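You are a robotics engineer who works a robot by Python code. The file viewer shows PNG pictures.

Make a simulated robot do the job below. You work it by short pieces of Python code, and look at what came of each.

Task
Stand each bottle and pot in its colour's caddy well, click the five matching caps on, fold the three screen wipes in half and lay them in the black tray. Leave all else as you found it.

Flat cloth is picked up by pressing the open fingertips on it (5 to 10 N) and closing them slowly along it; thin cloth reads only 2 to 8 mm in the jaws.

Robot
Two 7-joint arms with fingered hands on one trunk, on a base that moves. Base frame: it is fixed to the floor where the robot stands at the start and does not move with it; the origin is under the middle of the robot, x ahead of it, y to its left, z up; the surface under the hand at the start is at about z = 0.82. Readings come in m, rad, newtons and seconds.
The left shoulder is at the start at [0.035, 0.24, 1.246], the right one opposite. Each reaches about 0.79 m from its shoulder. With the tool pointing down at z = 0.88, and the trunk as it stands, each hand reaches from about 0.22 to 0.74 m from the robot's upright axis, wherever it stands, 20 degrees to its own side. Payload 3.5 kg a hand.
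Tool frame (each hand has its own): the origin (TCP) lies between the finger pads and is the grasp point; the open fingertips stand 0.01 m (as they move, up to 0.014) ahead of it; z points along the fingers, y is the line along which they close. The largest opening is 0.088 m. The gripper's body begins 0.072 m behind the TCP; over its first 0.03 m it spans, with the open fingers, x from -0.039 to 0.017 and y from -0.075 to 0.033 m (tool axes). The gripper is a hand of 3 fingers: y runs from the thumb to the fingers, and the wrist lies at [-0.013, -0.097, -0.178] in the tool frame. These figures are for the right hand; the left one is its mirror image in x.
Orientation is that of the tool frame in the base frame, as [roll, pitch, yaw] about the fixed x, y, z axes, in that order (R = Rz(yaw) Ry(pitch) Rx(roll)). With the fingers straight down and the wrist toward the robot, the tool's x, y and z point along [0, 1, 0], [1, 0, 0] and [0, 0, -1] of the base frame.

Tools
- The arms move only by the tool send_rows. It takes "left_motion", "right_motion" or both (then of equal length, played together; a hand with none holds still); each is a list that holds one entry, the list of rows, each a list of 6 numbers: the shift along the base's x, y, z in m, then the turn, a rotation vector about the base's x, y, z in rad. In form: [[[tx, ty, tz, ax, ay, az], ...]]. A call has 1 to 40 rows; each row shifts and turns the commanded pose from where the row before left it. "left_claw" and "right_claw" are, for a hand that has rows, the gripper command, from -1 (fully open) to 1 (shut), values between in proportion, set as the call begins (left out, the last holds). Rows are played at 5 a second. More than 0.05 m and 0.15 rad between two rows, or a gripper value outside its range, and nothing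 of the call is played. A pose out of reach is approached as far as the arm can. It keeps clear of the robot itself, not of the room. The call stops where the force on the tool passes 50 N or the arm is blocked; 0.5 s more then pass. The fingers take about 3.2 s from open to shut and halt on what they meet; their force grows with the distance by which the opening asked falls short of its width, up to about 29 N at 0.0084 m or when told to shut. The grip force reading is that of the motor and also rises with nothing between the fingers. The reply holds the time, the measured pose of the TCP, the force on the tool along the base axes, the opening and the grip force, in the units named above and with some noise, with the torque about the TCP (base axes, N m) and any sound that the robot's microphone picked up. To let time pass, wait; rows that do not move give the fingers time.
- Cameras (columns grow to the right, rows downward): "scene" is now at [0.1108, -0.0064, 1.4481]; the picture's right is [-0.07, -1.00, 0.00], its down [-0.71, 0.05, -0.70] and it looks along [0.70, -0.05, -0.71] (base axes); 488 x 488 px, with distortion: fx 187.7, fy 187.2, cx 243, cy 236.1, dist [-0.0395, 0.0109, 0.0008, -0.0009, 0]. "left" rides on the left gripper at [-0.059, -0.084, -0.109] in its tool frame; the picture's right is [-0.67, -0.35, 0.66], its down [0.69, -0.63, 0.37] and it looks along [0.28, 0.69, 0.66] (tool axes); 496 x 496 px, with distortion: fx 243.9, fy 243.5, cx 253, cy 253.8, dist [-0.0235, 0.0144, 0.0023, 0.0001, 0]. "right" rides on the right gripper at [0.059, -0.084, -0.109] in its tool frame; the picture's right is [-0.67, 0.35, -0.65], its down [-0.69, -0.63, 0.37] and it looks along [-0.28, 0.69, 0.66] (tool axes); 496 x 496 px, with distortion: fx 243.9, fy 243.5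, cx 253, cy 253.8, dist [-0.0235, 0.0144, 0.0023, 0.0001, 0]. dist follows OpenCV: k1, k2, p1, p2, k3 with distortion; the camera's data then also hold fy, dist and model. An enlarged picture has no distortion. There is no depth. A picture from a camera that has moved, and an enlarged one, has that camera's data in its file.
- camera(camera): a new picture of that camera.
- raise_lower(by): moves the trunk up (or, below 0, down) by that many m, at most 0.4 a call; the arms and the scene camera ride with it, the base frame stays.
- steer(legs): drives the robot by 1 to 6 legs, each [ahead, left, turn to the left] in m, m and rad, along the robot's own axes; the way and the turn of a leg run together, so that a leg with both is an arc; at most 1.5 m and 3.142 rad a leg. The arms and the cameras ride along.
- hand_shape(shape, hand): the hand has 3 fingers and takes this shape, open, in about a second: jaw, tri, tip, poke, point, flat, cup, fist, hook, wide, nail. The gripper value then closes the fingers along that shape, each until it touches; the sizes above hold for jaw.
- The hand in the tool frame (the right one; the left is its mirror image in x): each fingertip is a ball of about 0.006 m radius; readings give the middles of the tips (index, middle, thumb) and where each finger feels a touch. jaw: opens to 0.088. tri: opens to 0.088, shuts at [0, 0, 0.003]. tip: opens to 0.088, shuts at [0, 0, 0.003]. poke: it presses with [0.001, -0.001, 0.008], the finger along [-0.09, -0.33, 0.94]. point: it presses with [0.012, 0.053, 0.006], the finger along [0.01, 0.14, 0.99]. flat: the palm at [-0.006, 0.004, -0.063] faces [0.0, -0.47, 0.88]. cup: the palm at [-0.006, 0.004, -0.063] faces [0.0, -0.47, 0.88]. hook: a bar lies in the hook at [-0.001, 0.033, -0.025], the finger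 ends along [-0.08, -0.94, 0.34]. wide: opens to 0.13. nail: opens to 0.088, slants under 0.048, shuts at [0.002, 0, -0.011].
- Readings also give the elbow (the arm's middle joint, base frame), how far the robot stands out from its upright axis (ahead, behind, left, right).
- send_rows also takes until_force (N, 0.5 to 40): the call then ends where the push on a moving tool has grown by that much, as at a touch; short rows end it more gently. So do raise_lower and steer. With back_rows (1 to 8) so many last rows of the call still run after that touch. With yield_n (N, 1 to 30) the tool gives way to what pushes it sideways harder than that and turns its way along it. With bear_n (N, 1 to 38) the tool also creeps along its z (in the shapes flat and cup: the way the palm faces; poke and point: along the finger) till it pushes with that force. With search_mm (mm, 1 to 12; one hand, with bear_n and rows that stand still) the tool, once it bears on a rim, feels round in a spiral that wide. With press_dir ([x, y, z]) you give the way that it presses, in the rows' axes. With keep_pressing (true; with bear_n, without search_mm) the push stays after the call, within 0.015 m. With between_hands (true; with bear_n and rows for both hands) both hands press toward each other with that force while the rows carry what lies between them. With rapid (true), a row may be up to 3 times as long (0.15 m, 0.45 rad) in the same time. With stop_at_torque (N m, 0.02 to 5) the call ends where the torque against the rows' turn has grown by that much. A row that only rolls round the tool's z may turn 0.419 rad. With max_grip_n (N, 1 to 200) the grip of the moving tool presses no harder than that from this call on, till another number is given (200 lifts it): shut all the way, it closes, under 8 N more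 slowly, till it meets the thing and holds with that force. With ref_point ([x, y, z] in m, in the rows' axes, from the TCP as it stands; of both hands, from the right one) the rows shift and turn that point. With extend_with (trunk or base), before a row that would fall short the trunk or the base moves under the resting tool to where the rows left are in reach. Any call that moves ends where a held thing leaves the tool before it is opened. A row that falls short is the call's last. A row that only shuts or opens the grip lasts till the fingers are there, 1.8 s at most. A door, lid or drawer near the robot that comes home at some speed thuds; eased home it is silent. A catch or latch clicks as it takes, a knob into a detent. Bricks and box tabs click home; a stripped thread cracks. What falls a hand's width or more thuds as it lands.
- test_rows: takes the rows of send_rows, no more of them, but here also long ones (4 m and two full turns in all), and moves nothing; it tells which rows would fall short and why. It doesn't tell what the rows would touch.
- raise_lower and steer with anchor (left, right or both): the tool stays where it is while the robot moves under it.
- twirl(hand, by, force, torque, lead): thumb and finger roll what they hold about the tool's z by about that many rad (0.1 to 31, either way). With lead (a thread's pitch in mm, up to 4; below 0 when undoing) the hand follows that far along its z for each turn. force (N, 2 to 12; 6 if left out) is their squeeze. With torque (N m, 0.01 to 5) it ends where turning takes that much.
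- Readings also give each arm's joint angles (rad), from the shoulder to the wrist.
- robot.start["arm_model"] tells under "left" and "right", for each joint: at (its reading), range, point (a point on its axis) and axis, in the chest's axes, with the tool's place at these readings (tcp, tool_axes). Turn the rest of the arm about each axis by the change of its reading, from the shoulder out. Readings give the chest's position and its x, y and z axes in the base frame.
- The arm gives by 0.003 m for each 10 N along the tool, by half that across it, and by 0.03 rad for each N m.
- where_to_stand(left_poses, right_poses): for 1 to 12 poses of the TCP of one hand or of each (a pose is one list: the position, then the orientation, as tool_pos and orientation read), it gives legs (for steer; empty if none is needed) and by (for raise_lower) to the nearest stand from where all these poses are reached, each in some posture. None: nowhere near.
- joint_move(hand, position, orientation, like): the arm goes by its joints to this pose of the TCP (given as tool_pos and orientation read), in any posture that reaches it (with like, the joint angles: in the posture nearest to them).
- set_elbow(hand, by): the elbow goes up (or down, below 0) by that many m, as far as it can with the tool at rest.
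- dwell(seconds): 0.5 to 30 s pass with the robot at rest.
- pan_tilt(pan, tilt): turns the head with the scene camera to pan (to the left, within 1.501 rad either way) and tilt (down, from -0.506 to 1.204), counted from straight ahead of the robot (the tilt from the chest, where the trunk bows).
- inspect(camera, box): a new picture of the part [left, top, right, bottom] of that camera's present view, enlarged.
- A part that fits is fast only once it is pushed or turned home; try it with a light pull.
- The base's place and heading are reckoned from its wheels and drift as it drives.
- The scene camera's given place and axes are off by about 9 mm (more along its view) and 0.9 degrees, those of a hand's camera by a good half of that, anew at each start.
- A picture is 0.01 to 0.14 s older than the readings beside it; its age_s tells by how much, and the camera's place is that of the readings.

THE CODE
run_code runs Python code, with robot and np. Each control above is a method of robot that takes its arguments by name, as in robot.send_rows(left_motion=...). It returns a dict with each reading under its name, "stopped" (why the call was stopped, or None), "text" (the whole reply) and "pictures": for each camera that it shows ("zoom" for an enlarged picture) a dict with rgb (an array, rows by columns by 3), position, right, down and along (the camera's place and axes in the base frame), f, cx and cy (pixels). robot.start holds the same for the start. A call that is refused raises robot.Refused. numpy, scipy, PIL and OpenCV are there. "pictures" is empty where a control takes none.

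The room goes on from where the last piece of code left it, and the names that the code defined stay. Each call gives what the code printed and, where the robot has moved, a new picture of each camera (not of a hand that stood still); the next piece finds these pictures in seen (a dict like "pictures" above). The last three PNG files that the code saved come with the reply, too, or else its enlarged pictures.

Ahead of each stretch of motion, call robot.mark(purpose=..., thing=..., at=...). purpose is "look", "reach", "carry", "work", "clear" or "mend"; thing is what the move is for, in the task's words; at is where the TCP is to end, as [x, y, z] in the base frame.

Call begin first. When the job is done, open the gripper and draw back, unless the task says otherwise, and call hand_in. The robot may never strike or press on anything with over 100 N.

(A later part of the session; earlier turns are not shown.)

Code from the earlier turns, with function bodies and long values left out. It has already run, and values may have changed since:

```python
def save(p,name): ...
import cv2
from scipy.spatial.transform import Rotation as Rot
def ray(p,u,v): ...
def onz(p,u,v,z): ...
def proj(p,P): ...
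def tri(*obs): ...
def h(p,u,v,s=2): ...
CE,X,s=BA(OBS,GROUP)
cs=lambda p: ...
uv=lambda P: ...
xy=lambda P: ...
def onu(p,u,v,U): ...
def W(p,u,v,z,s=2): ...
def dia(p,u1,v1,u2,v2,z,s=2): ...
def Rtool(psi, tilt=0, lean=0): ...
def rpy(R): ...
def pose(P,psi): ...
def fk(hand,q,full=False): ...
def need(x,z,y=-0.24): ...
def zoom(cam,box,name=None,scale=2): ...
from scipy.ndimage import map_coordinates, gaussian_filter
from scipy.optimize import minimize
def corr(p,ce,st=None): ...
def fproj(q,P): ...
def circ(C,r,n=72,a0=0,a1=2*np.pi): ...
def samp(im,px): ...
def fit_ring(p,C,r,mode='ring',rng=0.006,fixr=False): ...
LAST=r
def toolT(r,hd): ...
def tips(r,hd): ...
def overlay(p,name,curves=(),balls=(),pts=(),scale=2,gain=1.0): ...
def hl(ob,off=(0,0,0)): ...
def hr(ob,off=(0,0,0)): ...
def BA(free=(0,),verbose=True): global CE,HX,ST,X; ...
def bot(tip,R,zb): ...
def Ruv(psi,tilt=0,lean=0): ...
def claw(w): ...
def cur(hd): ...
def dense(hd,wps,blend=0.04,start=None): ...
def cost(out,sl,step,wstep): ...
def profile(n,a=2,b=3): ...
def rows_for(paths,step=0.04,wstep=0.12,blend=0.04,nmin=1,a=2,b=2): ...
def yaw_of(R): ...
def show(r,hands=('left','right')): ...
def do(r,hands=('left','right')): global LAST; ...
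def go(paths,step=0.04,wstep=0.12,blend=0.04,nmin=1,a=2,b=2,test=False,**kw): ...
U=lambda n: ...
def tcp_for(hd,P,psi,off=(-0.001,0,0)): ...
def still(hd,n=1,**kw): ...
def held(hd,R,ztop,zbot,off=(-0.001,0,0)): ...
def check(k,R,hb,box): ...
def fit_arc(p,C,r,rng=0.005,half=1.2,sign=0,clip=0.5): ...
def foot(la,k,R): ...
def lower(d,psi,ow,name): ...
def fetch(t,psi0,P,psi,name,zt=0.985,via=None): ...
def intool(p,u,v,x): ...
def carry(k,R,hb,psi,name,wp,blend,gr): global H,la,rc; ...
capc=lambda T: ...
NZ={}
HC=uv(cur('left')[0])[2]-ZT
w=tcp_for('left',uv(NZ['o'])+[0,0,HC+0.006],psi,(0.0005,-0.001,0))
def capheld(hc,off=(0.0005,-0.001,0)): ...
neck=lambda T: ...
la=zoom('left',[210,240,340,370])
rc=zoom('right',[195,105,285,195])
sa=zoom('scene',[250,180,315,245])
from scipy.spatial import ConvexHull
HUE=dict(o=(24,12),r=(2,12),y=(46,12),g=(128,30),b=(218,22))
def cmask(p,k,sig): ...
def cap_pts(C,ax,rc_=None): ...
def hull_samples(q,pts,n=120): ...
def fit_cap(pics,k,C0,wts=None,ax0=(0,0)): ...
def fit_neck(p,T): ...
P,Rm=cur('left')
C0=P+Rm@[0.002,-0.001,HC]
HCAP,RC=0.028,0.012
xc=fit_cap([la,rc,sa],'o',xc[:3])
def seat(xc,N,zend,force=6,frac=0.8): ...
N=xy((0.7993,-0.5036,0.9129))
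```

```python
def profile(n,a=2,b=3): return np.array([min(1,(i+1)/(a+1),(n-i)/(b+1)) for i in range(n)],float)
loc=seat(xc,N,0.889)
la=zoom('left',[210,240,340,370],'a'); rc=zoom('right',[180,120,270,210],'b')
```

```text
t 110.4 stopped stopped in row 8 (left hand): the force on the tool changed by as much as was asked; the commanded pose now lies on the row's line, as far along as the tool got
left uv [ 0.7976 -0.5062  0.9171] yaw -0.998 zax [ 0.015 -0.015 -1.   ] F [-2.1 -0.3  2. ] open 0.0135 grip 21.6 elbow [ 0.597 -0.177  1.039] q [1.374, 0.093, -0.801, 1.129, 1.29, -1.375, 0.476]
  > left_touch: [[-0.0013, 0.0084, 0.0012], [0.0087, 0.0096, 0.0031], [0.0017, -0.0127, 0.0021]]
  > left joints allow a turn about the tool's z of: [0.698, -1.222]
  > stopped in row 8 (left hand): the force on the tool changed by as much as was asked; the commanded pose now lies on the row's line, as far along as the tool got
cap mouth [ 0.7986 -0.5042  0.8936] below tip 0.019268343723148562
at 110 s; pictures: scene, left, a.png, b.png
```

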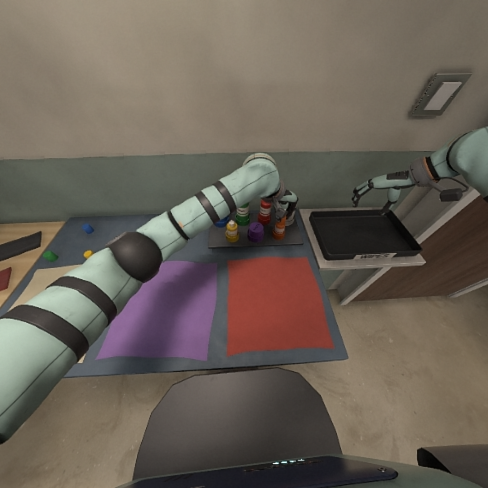

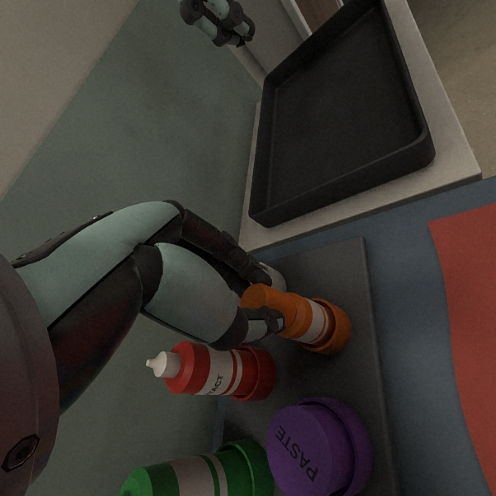

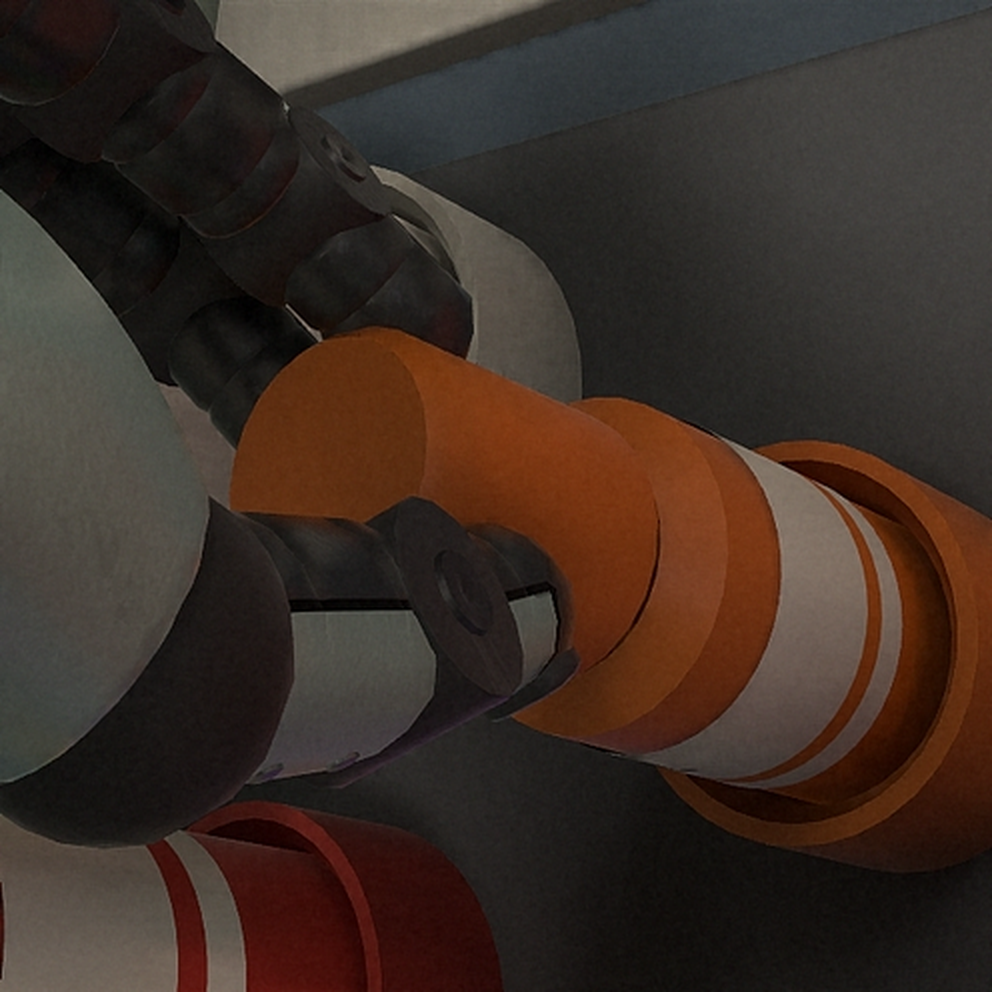

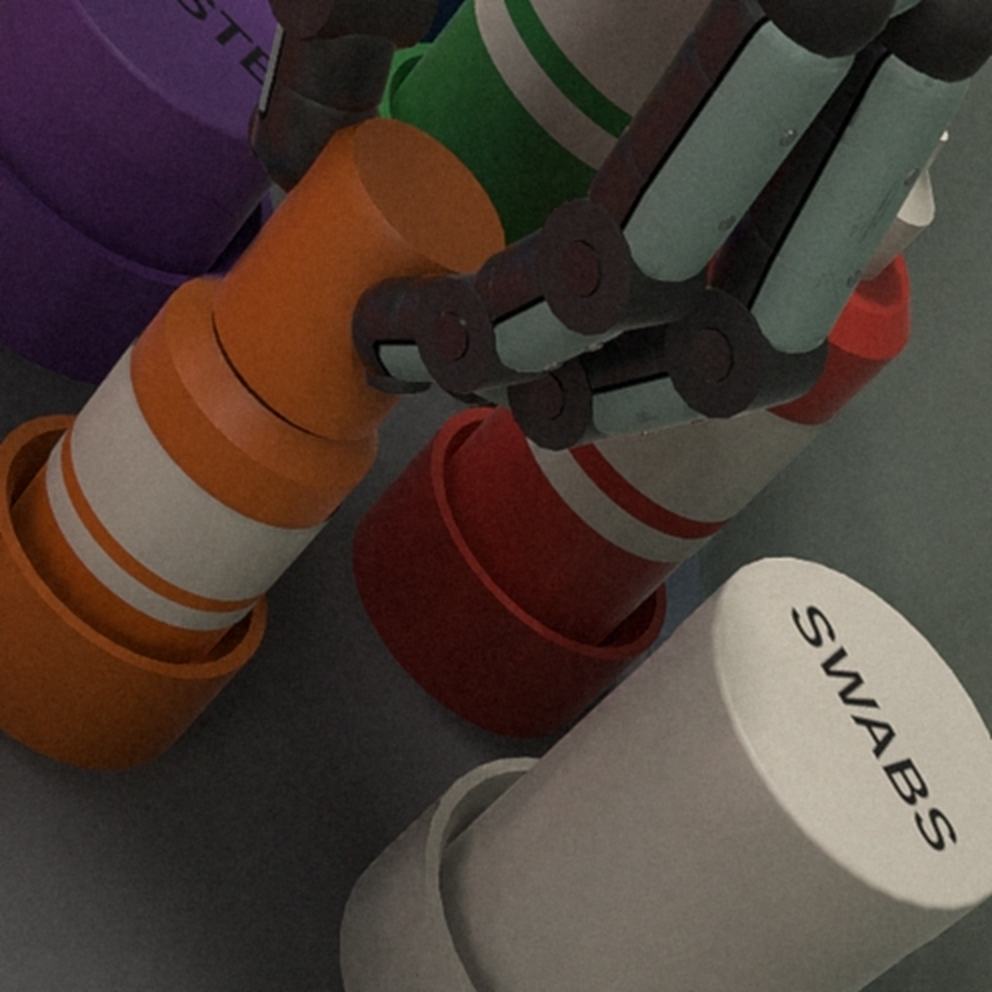

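```python
r=do(robot.send_rows(left_motion=[[[0,0,-0.0015,0,0,0]]*10],until_force=20),['left']); print([k for k in r if 'sound' in k or 'hear' in k], r['left_fingertips'])
la=zoom('left',[210,240,340,370],'a'); rc=zoom('right',[180,120,270,210],'b')
```

```text
t 112.8 stopped None
left uv [ 0.7965 -0.5075  0.9094] yaw -1.000 zax [ 0.02  -0.019 -1.   ] F [-1.4 -2.2 18.3] open 0.0146 grip 22.2 elbow [ 0.595 -0.177  1.034] q [1.36, 0.086, -0.805, 1.114, 1.272, -1.346, 0.454]
  > left_touch: [[-0.001, 0.0055, 0.0016], [0.0085, 0.0101, 0.0032], [0.0009, -0.0112, 0.0014]]
  > left joints allow a turn about the tool's z of: [0.698, -1.222]
[] [[-0.004, 0.0092, 0.0017], [0.0087, 0.0135, 0.0031], [-0.0003, -0.0142, 0.0023]]
at 113 s; pictures: scene, left, a.png, b.png
```

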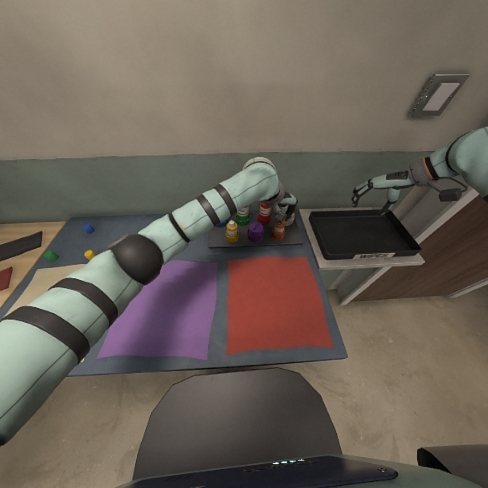

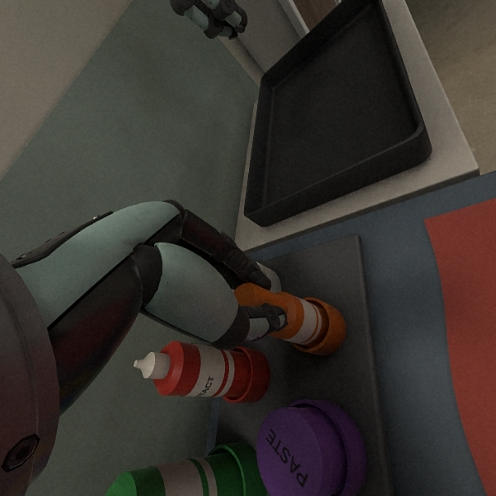

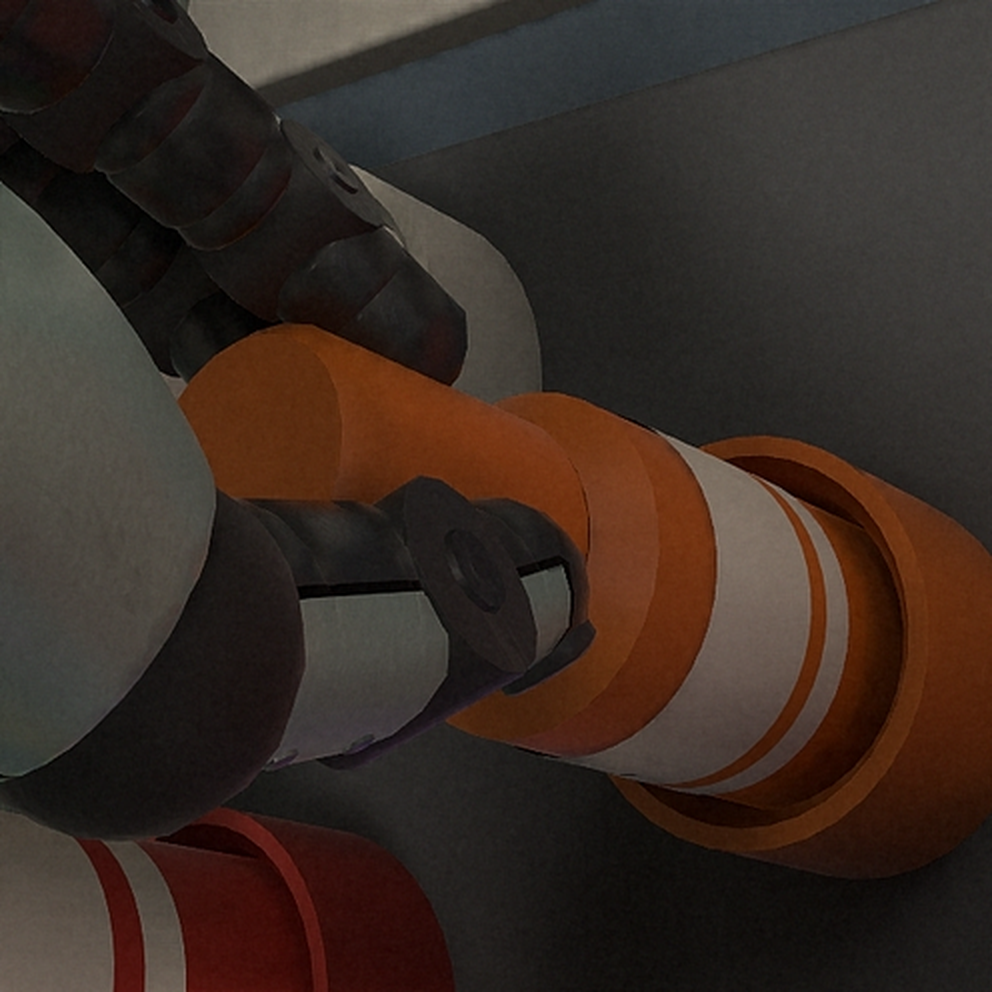

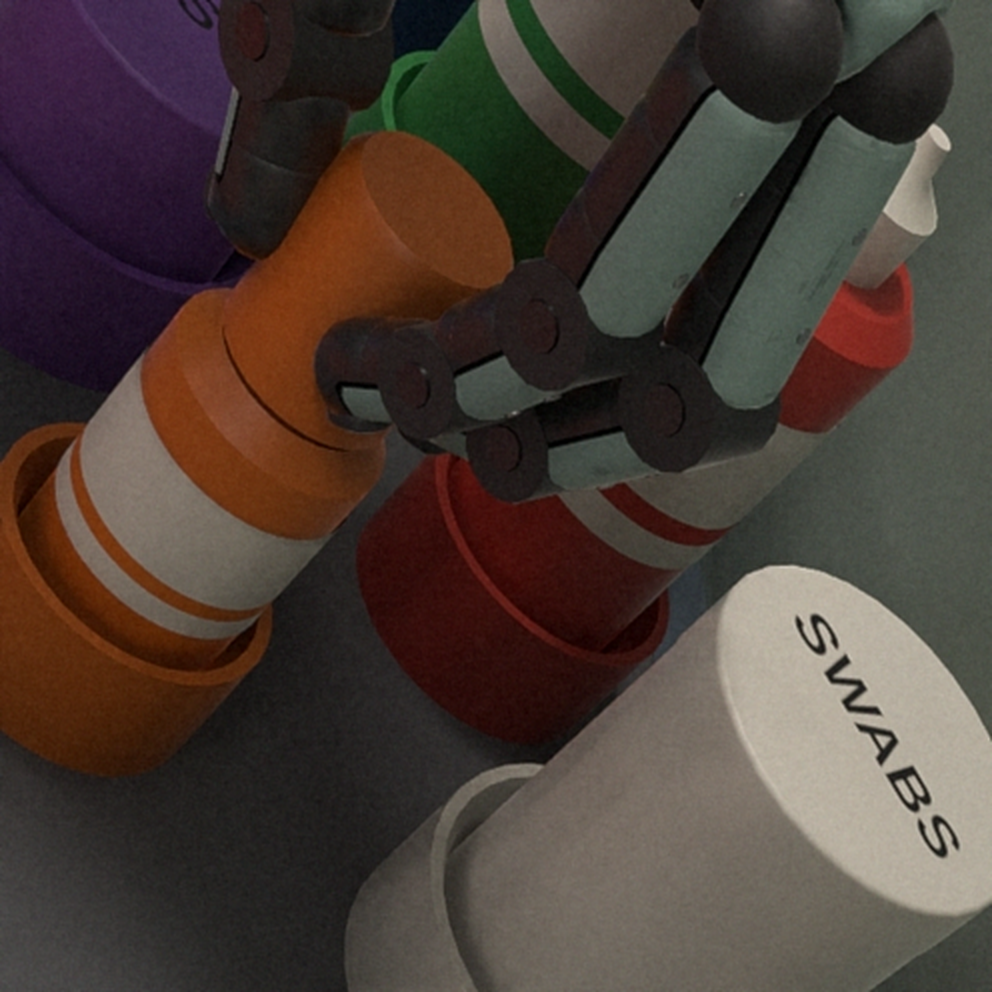

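```python
print(r['text'])
r=do(robot.send_rows(left_motion=[[[0.0003,0.0003,0.004,0,0,0]]*3],),['left'])
la=zoom('left',[210,240,340,370],'a'); rc=zoom('right',[180,120,270,210],'b')
```

```text
t: 112.8
left_tool_pos: [0.868, -0.3722, 0.9094]
left_orientation: [3.115, -0.007, 0.733]
left_wrist_force: [-1.0, -2.4, 18.3]
left_ft_torque: [-0.04, -0.06, 0.09]
left_opening: 0.0146
left_gripper_force: 22.2
left_shape: jaw
left_fingertips: [[-0.004, 0.0092, 0.0017], [0.0087, 0.0135, 0.0031], [-0.0003, -0.0142, 0.0023]]
left_touch: [[-0.001, 0.0055, 0.0016], [0.0085, 0.0101, 0.0032], [0.0009, -0.0112, 0.0014]]
left_joint angles: [1.36, 0.086, -0.805, 1.114, 1.272, -1.346, 0.454]
left_elbow: [0.616, -0.079, 1.034]
right_tool_pos: [0.8652, -0.5899, 0.9802]
right_orientation: [-3.14, -0.007, 2.639]
right_wrist_force: [1.1, 0.9, -0.3]
right_ft_torque: [0.04, 0.19, -0.03]
right_opening: 0.0534
right_gripper_force: 0.0
right_shape: jaw
right_fingertips: [[0.0047, 0.0326, 0.0049], [-0.009, 0.0318, 0.0041], [0.0005, -0.033, 0.0028]]
right_joint angles: [0.698, 1.332, -0.248, 1.595, 2.222, -1.559, -0.145]
right_elbow: [0.569, -0.778, 1.089]
left joints allow a turn about the tool's z of: [0.698, -1.222]
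trunk travel left (down, up): [-0.213, 0.242]
robot x, y, heading: [0.2906, -0.3034, 0.163]
stands out: [0.59, 0.26, 0.31, 0.58]
chest position: [0.3148, -0.3019, 1.1354]
chest axes: [[0.974, 0.1652, -0.1554], [-0.1669, 0.986, 0.0017], [0.1535, 0.0243, 0.9879]]
head pan, tilt: [-0.072, 0.74]
t 113.9 stopped None
left uv [ 0.7995 -0.5051  0.9131] yaw -0.998 zax [ 0.015 -0.014 -1.   ] F [-1.2 -1.4  0. ] open 0.0137 grip 15.7 elbow [ 0.596 -0.177  1.037] q [1.368, 0.093, -0.799, 1.121, 1.285, -1.367, 0.464]
  > left_touch: [[-0.0022, 0.0062, 0.0019], [0.0093, 0.0102, 0.0026], [0.0003, -0.0108, 0.0018]]
  > left joints allow a turn about the tool's z of: [0.698, -1.222]
at 114 s; pictures: scene, left, a.png, b.png
```

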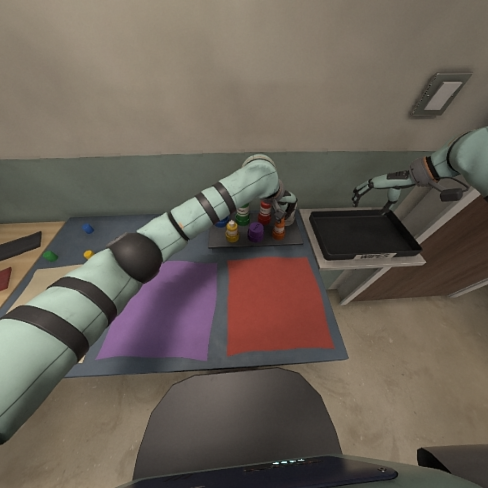

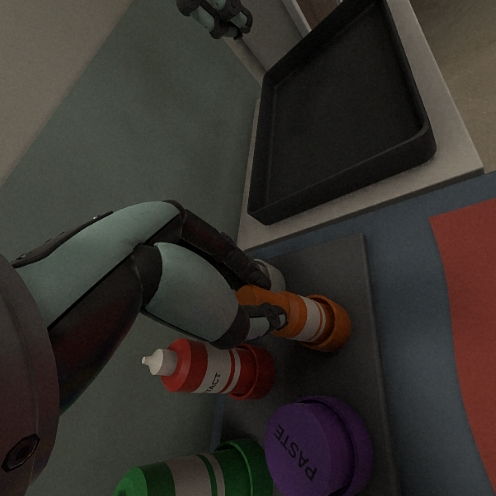

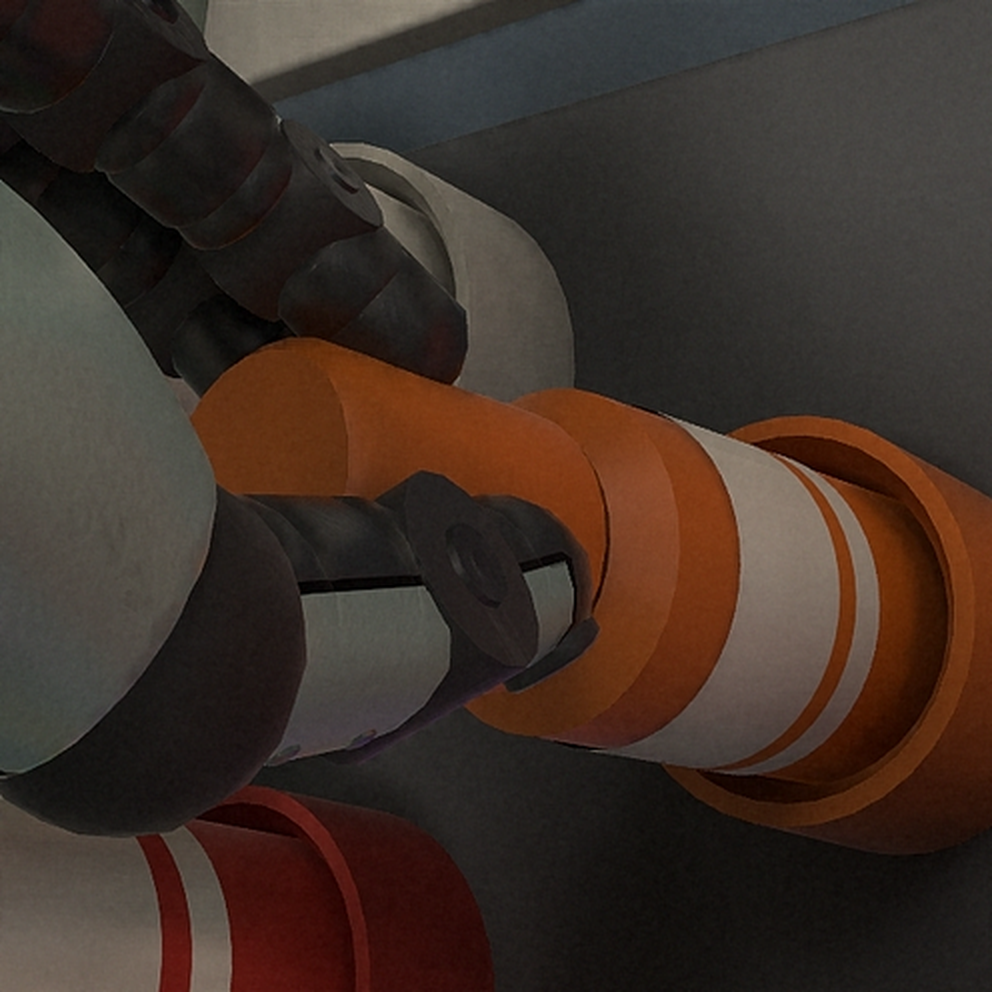

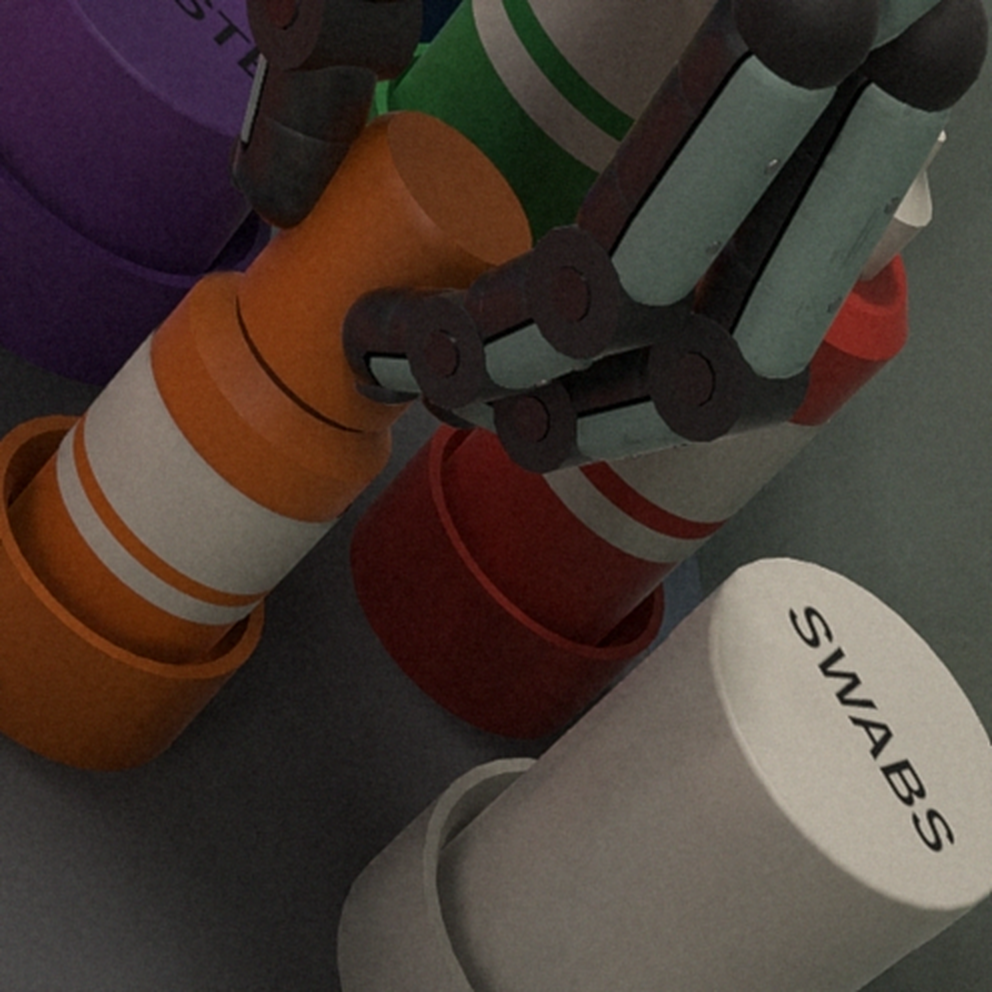

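```python
r=do(robot.send_rows(left_motion=[[[-0.0003,0.0,0.003,0,0,0]]*2],),['left'])
la=zoom('left',[210,240,340,370],'a'); rc=zoom('right',[180,120,270,210],'b')
```

```text
t 114.8 stopped None
left uv [ 0.7986 -0.5049  0.919 ] yaw -0.998 zax [ 0.015 -0.014 -1.   ] F [-0.5 -0.9  0.4] open 0.0125 grip 15.6 elbow [ 0.597 -0.176  1.039] q [1.375, 0.096, -0.796, 1.131, 1.293, -1.382, 0.478]
  > left_touch: [[-0.0008, 0.0072, 0.0033], [0.0086, 0.0118, 0.004], [0.0016, -0.0103, 0.0034]]
  > left joints allow a turn about the tool's z of: [0.698, -1.222]
at 115 s; pictures: scene, left, a.png, b.png
```

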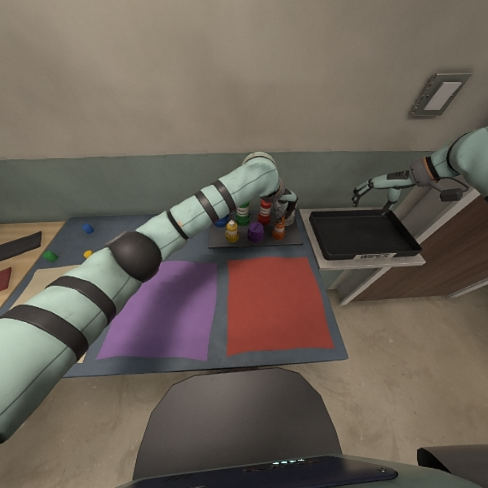

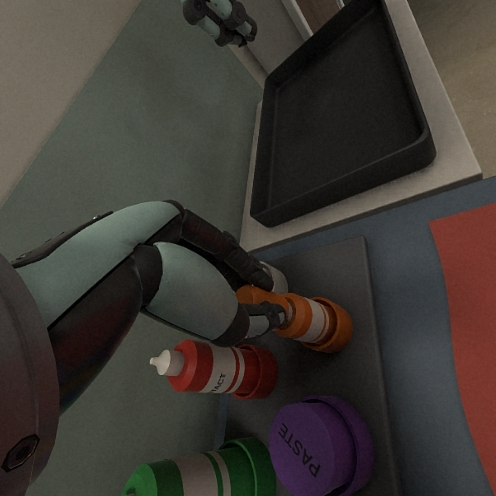

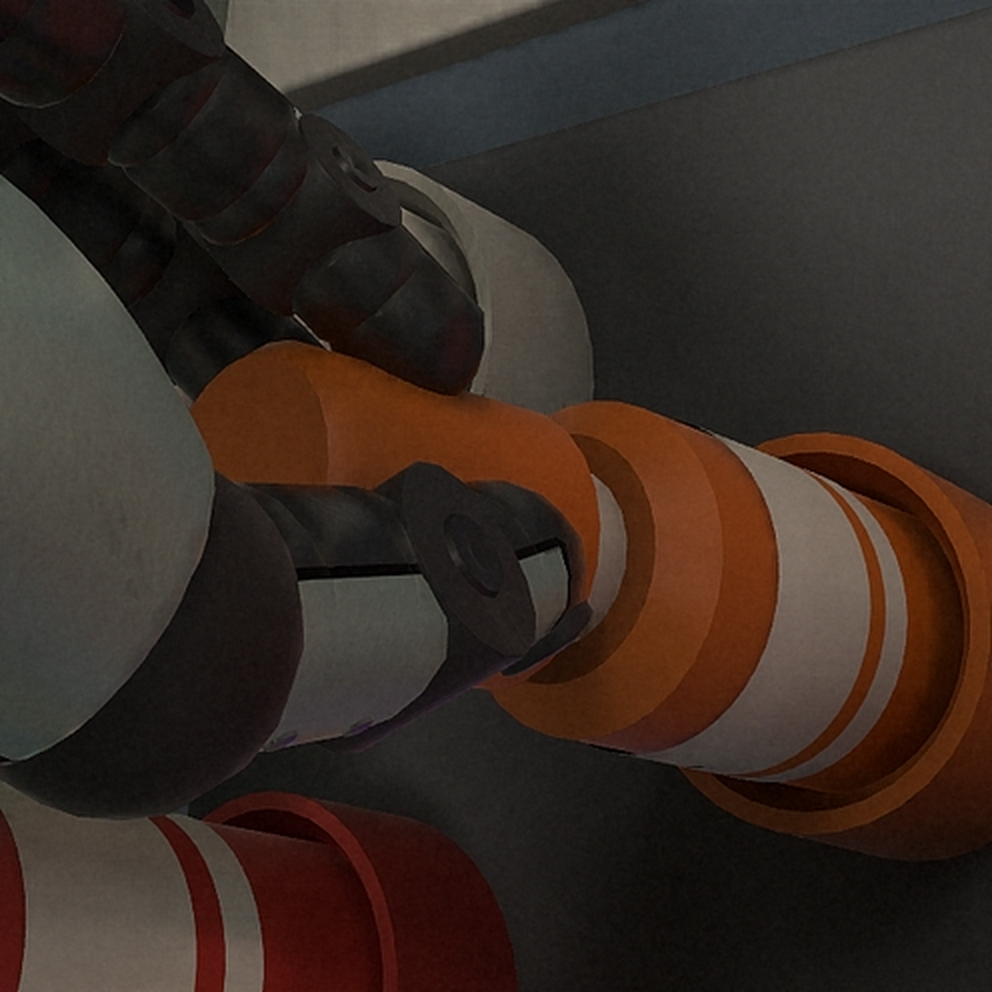

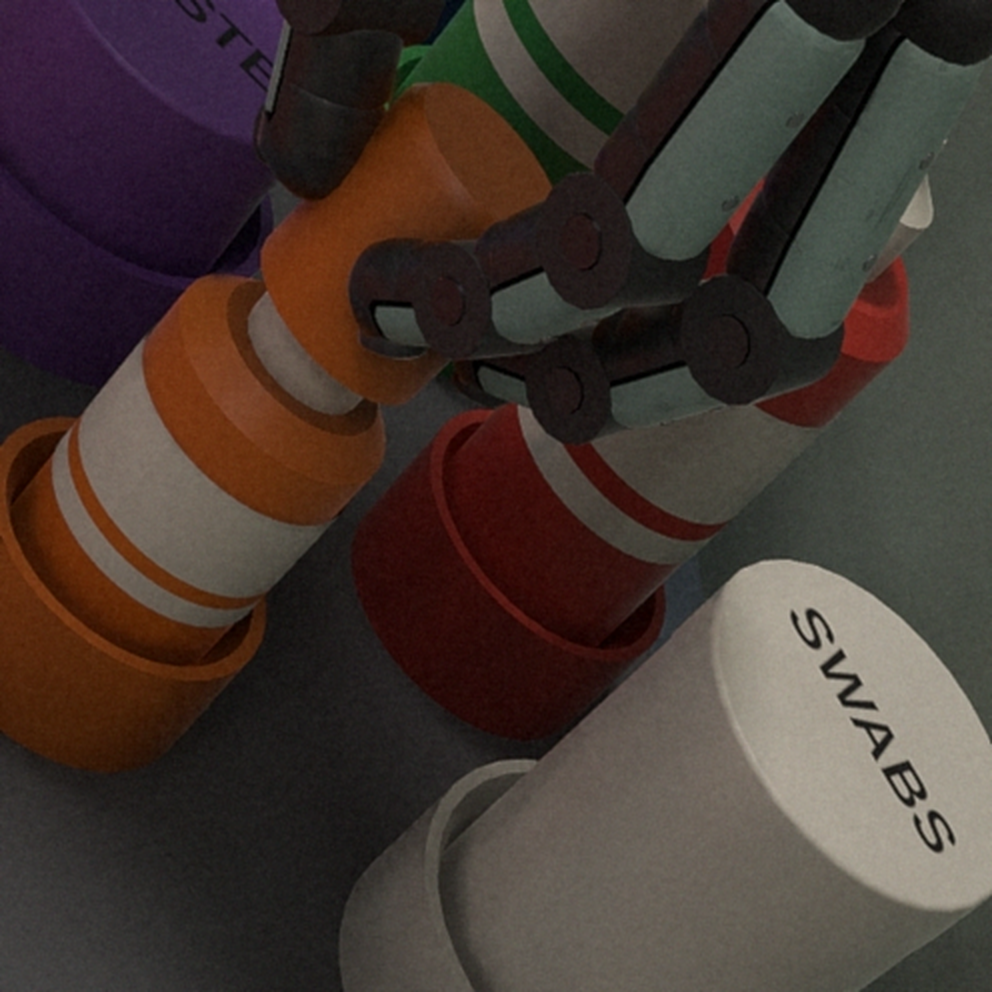

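```python
robot.mark(purpose='mend',thing='orange cap',at=xy((0.799,-0.505,0.913)).tolist())
r=do(robot.send_rows(left_motion=[[[0,0,-0.003,0,0,0]]*2]),['left'])
robot.mark(purpose='clear',thing='orange cap',at=xy((0.799,-0.505,0.97)).tolist())
still('left',1,left_claw=claw(0.042))
rc=zoom('right',[180,120,270,210],'a')
t=uv(cur('left')[0])
def to_cap(k,name,psi0,psi,extra=None,zt=0.99,**kw):
    t=uv(cur('left')[0]); g=tcp_for('left',U(k+'cap')-[0,0,0.004],psi,(0.0012,-0.001,0))
    robot.mark(purpose='reach',thing=name,at=xy(g).tolist())
    paths={'left':[((t[0],t[1],zt),psi0),(((t[0]+g[0])/2-0.02,(t[1]+g[1])/2+0.05,zt),(psi0+psi)/2),((g[0],g[1],0.90),psi),(g,psi)]}; bl={'left':[0.03,0.12,0.03]}
    if extra: paths['right']=extra[0]; bl['right']=extra[1]
    go(paths,blend=bl,b=4,step=0.045,**kw); return g
g=to_cap('r','red cap',-1.0,-0.3)
la=zoom('left',[190,225,350,385]); overlay(la,'b',capc(X['rcap']),gain=1.6); rc=zoom('right',[180,120,270,210],'c'); sa=zoom('scene',[250,190,315,255])
```

```text
t 115.5 stopped None
left uv [ 0.7986 -0.5055  0.9136] yaw -1.000 zax [ 0.015 -0.015 -1.   ] F [-0.6 -0.5  0.2] open 0.0131 grip 15.6 elbow [ 0.596 -0.177  1.037] q [1.367, 0.093, -0.801, 1.126, 1.285, -1.368, 0.468]
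  > left_touch: [[-0.0027, 0.0075, 0.0018], [0.0079, 0.0117, 0.0048], [0.0007, -0.0104, 0.0021]]
  > left joints allow a turn about the tool's z of: [0.698, -1.222]
t 117.0 stopped None
left uv [ 0.7987 -0.5052  0.9134] yaw -0.998 zax [ 0.015 -0.015 -1.   ] F [-0.5 -0.3  0.1] open 0.0409 grip 0.1 elbow [ 0.596 -0.177  1.037] q [1.367, 0.093, -0.799, 1.126, 1.285, -1.368, 0.468]
  > left_mean force: [-0.44, -0.48, 0.13]
  > right_mean force: [0.88, 0.55, -0.64]
  > left joints allow a turn about the tool's z of: [0.698, -1.222]
t 121.6 stopped None
left uv [0.7521 0.0259 0.8443] yaw -0.305 zax [ 0.002 -0.    -1.   ] F [-0.8 -1.   0.3] open 0.0418 grip 0.1 elbow [0.387 0.147 0.987] q [0.354, 1.059, -0.136, 1.808, 1.407, -1.295, 0.44]
  > left joints allow a turn about the tool's z of: [4.363, -2.967]
at 122 s; pictures: scene, left, a.png, b.png, c.png
```

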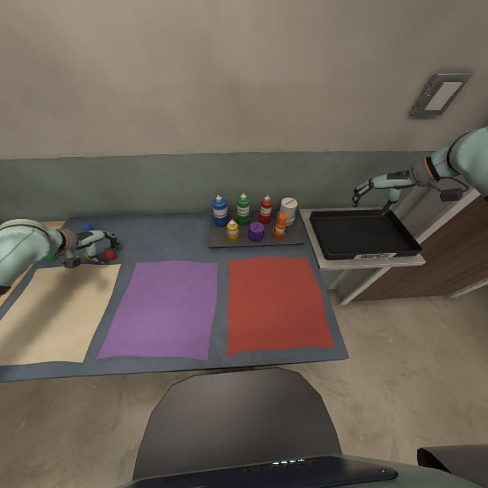

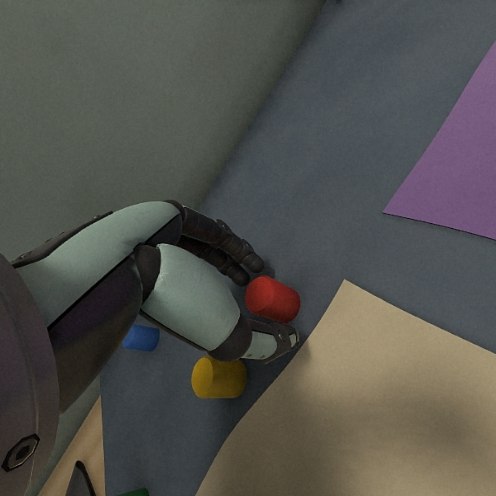

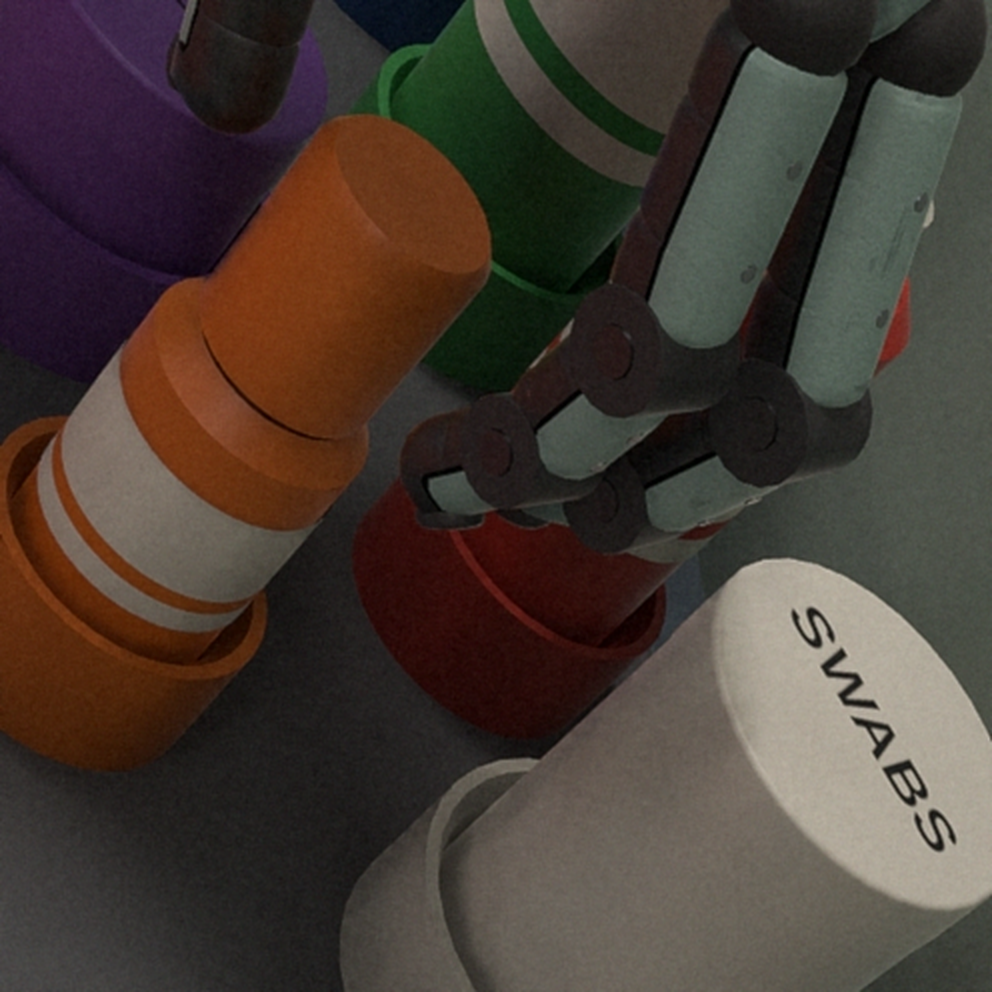

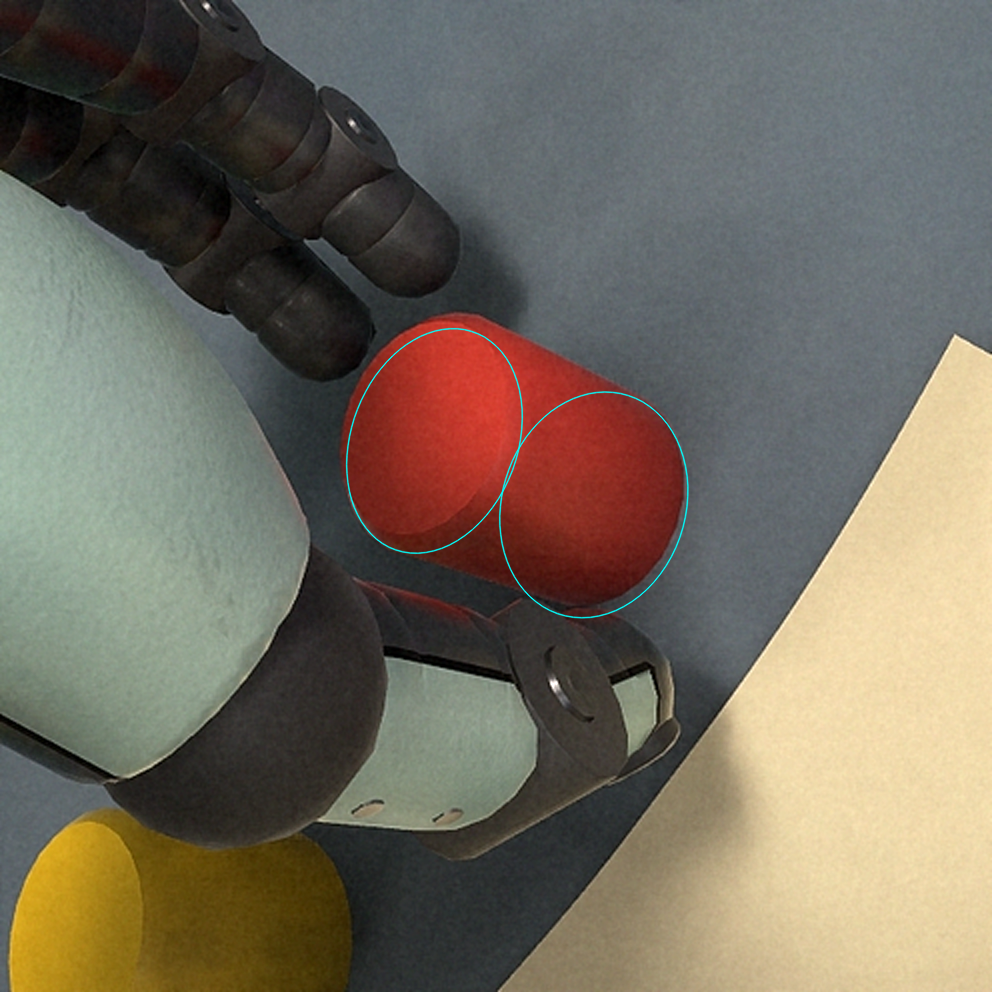

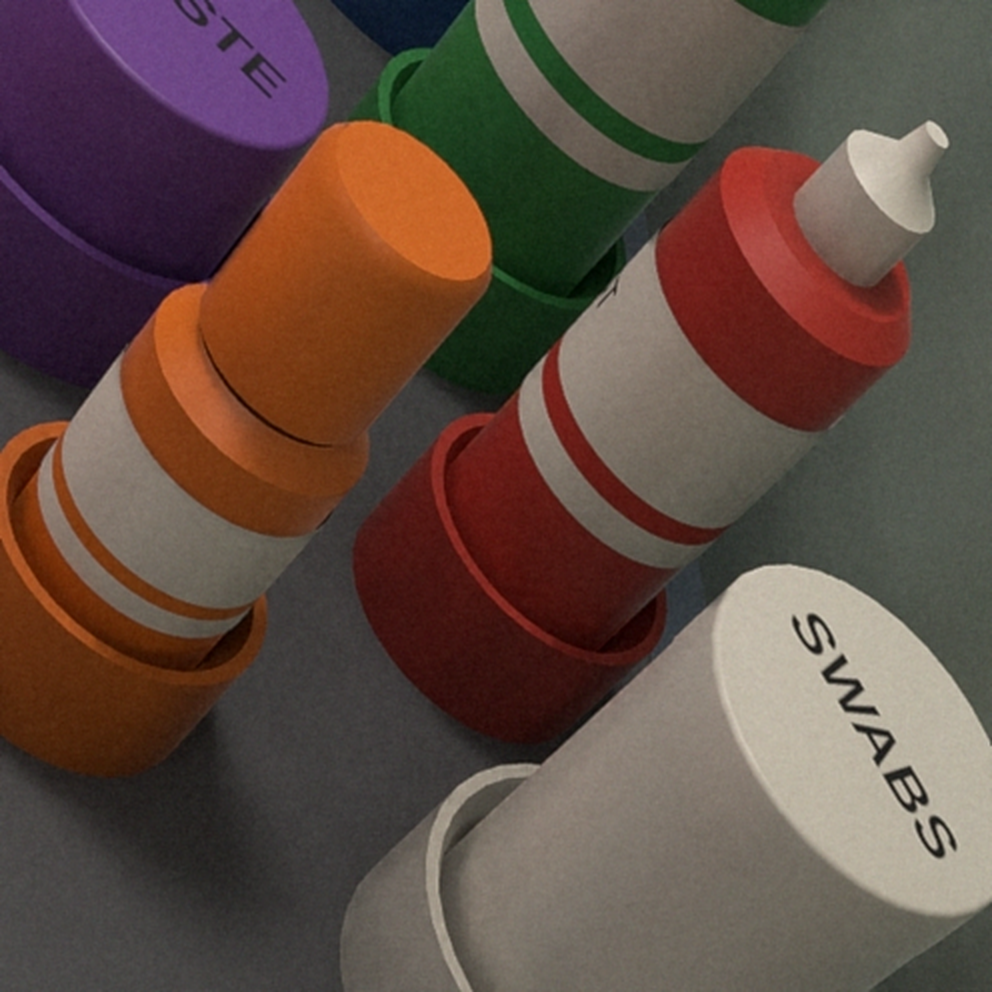

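```python
def cap_top(pics,guess):
    obs=[]
    for p in pics:
        c,rr,sco,ob=fit_ring(p,guess,0.0102,mode='edge',rng=0.004,fixr=True); obs.append((cs(p),ob[1],ob[2])); print(p['cam'],uv(c),round(sco,2))
    T,e=tri(*obs); print('top',uv(T),e); return T
To=cap_top([rc,sa],NZ['o']+[0,0,0.009])
robot.mark(purpose='reach',thing='orange cap',at=(To+[0,0,0.02]).tolist())
r=do(robot.hand_shape(shape='poke',hand='right'),['right']); print(r['right_fingertips'])
PK=np.array([0.001,-0.001,0.008]); FD=np.array([-0.09,-0.33,0.94]); FD/=np.linalg.norm(FD)
def Rpoke(psi,frac=1.0):
    ax=np.cross(FD,[0,0,1]); ang=np.arcsin(np.linalg.norm(ax)); return Ruv(psi)@Rot.from_rotvec(ax/np.linalg.norm(ax)*ang*frac).as_matrix()
Rp=Rpoke(0.35); print(Rp@FD)
def pk(T,dz,Rp): return uv(T+[0,0,dz]-Rp@PK)
PATH={'right':[(pk(To,0.055,Rp),Rp),(pk(To,0.012,Rp),Rp)]}
go(PATH,blend=0.035,b=3,test=True);
```

```text
right [ 0.7985 -0.5038  0.9219] 0.38
scene [ 0.7992 -0.5038  0.9219] 0.27
top [ 0.7987 -0.5037  0.922 ] [0.0002, 0.0002]
t 123.2 stopped None
right uv [ 0.7599 -0.721   0.9798] yaw 0.906 zax [-0.006  0.003 -1.   ] F [-0.2  0.2  0.5] open 0.0 grip 0.0 elbow [ 0.435 -0.859  1.089] q [0.695, 1.335, -0.244, 1.595, 2.227, -1.559, -0.147]
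[[0.002, 0.003, 0.0036], [-0.0081, -0.0025, -0.0368], [0.0101, 0.0022, -0.0317]]
[-0. -0. -1.]
10 rows; every row is in reach
right fingertips at the last pose, as now bent (base frame): [[0.871, -0.366, 0.94], [0.861, -0.387, 0.975], [0.858, -0.368, 0.973]]
at 123 s; pictures: scene, right
```

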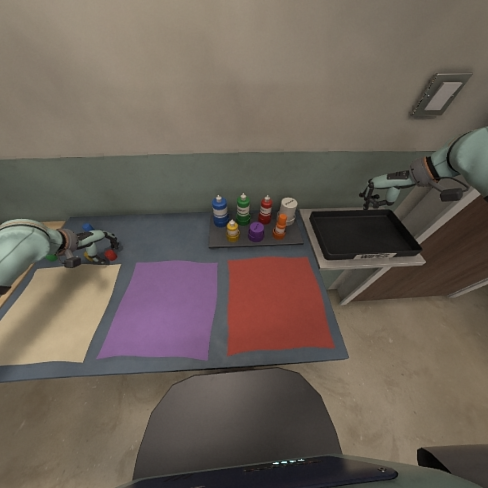

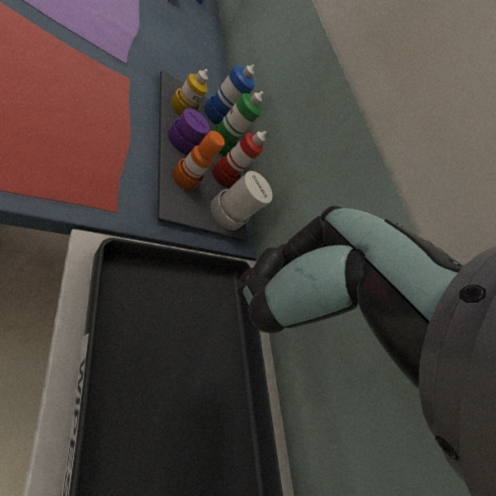

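```python
BC=np.array([0.0017,0.002,0.0036])
def pk(T,dz,Rp): return uv(T+[0,0,dz+0.006]-Rp@BC)
go({'right':[(pk(To,0.05,Rp),Rp),(pk(To,0.008,Rp),Rp)]},blend=0.035,b=3)
sa=zoom('scene',[245,175,320,250]); ra=zoom('right',[180,230,310,360])
for p,n in ((sa,'a'),(ra,'b')): overlay(p,n,[circ(To,0.0102)],balls=[(tips(LAST,'right')[0],0.005)],gain=1.5)
print(uv(tips(LAST,'right')[0]),uv(To))
```

```text
t 125.7 stopped None
right uv [ 0.7963 -0.5059  0.9382] yaw 0.339 zax [ 0.278  0.196 -0.94 ] F [ 1.2 -0.7 -1.3] open 0.0 grip 0.1 elbow [ 0.483 -0.792  0.991] q [0.73, 0.925, -0.496, 2.061, 0.997, -1.237, 1.033]
  > right joints allow a turn about the tool's z of: [1.745, -4.712]
[ 0.7969 -0.5029  0.9363] [ 0.7987 -0.5037  0.922 ]
at 126 s; pictures: scene, right, a.png, b.png
```

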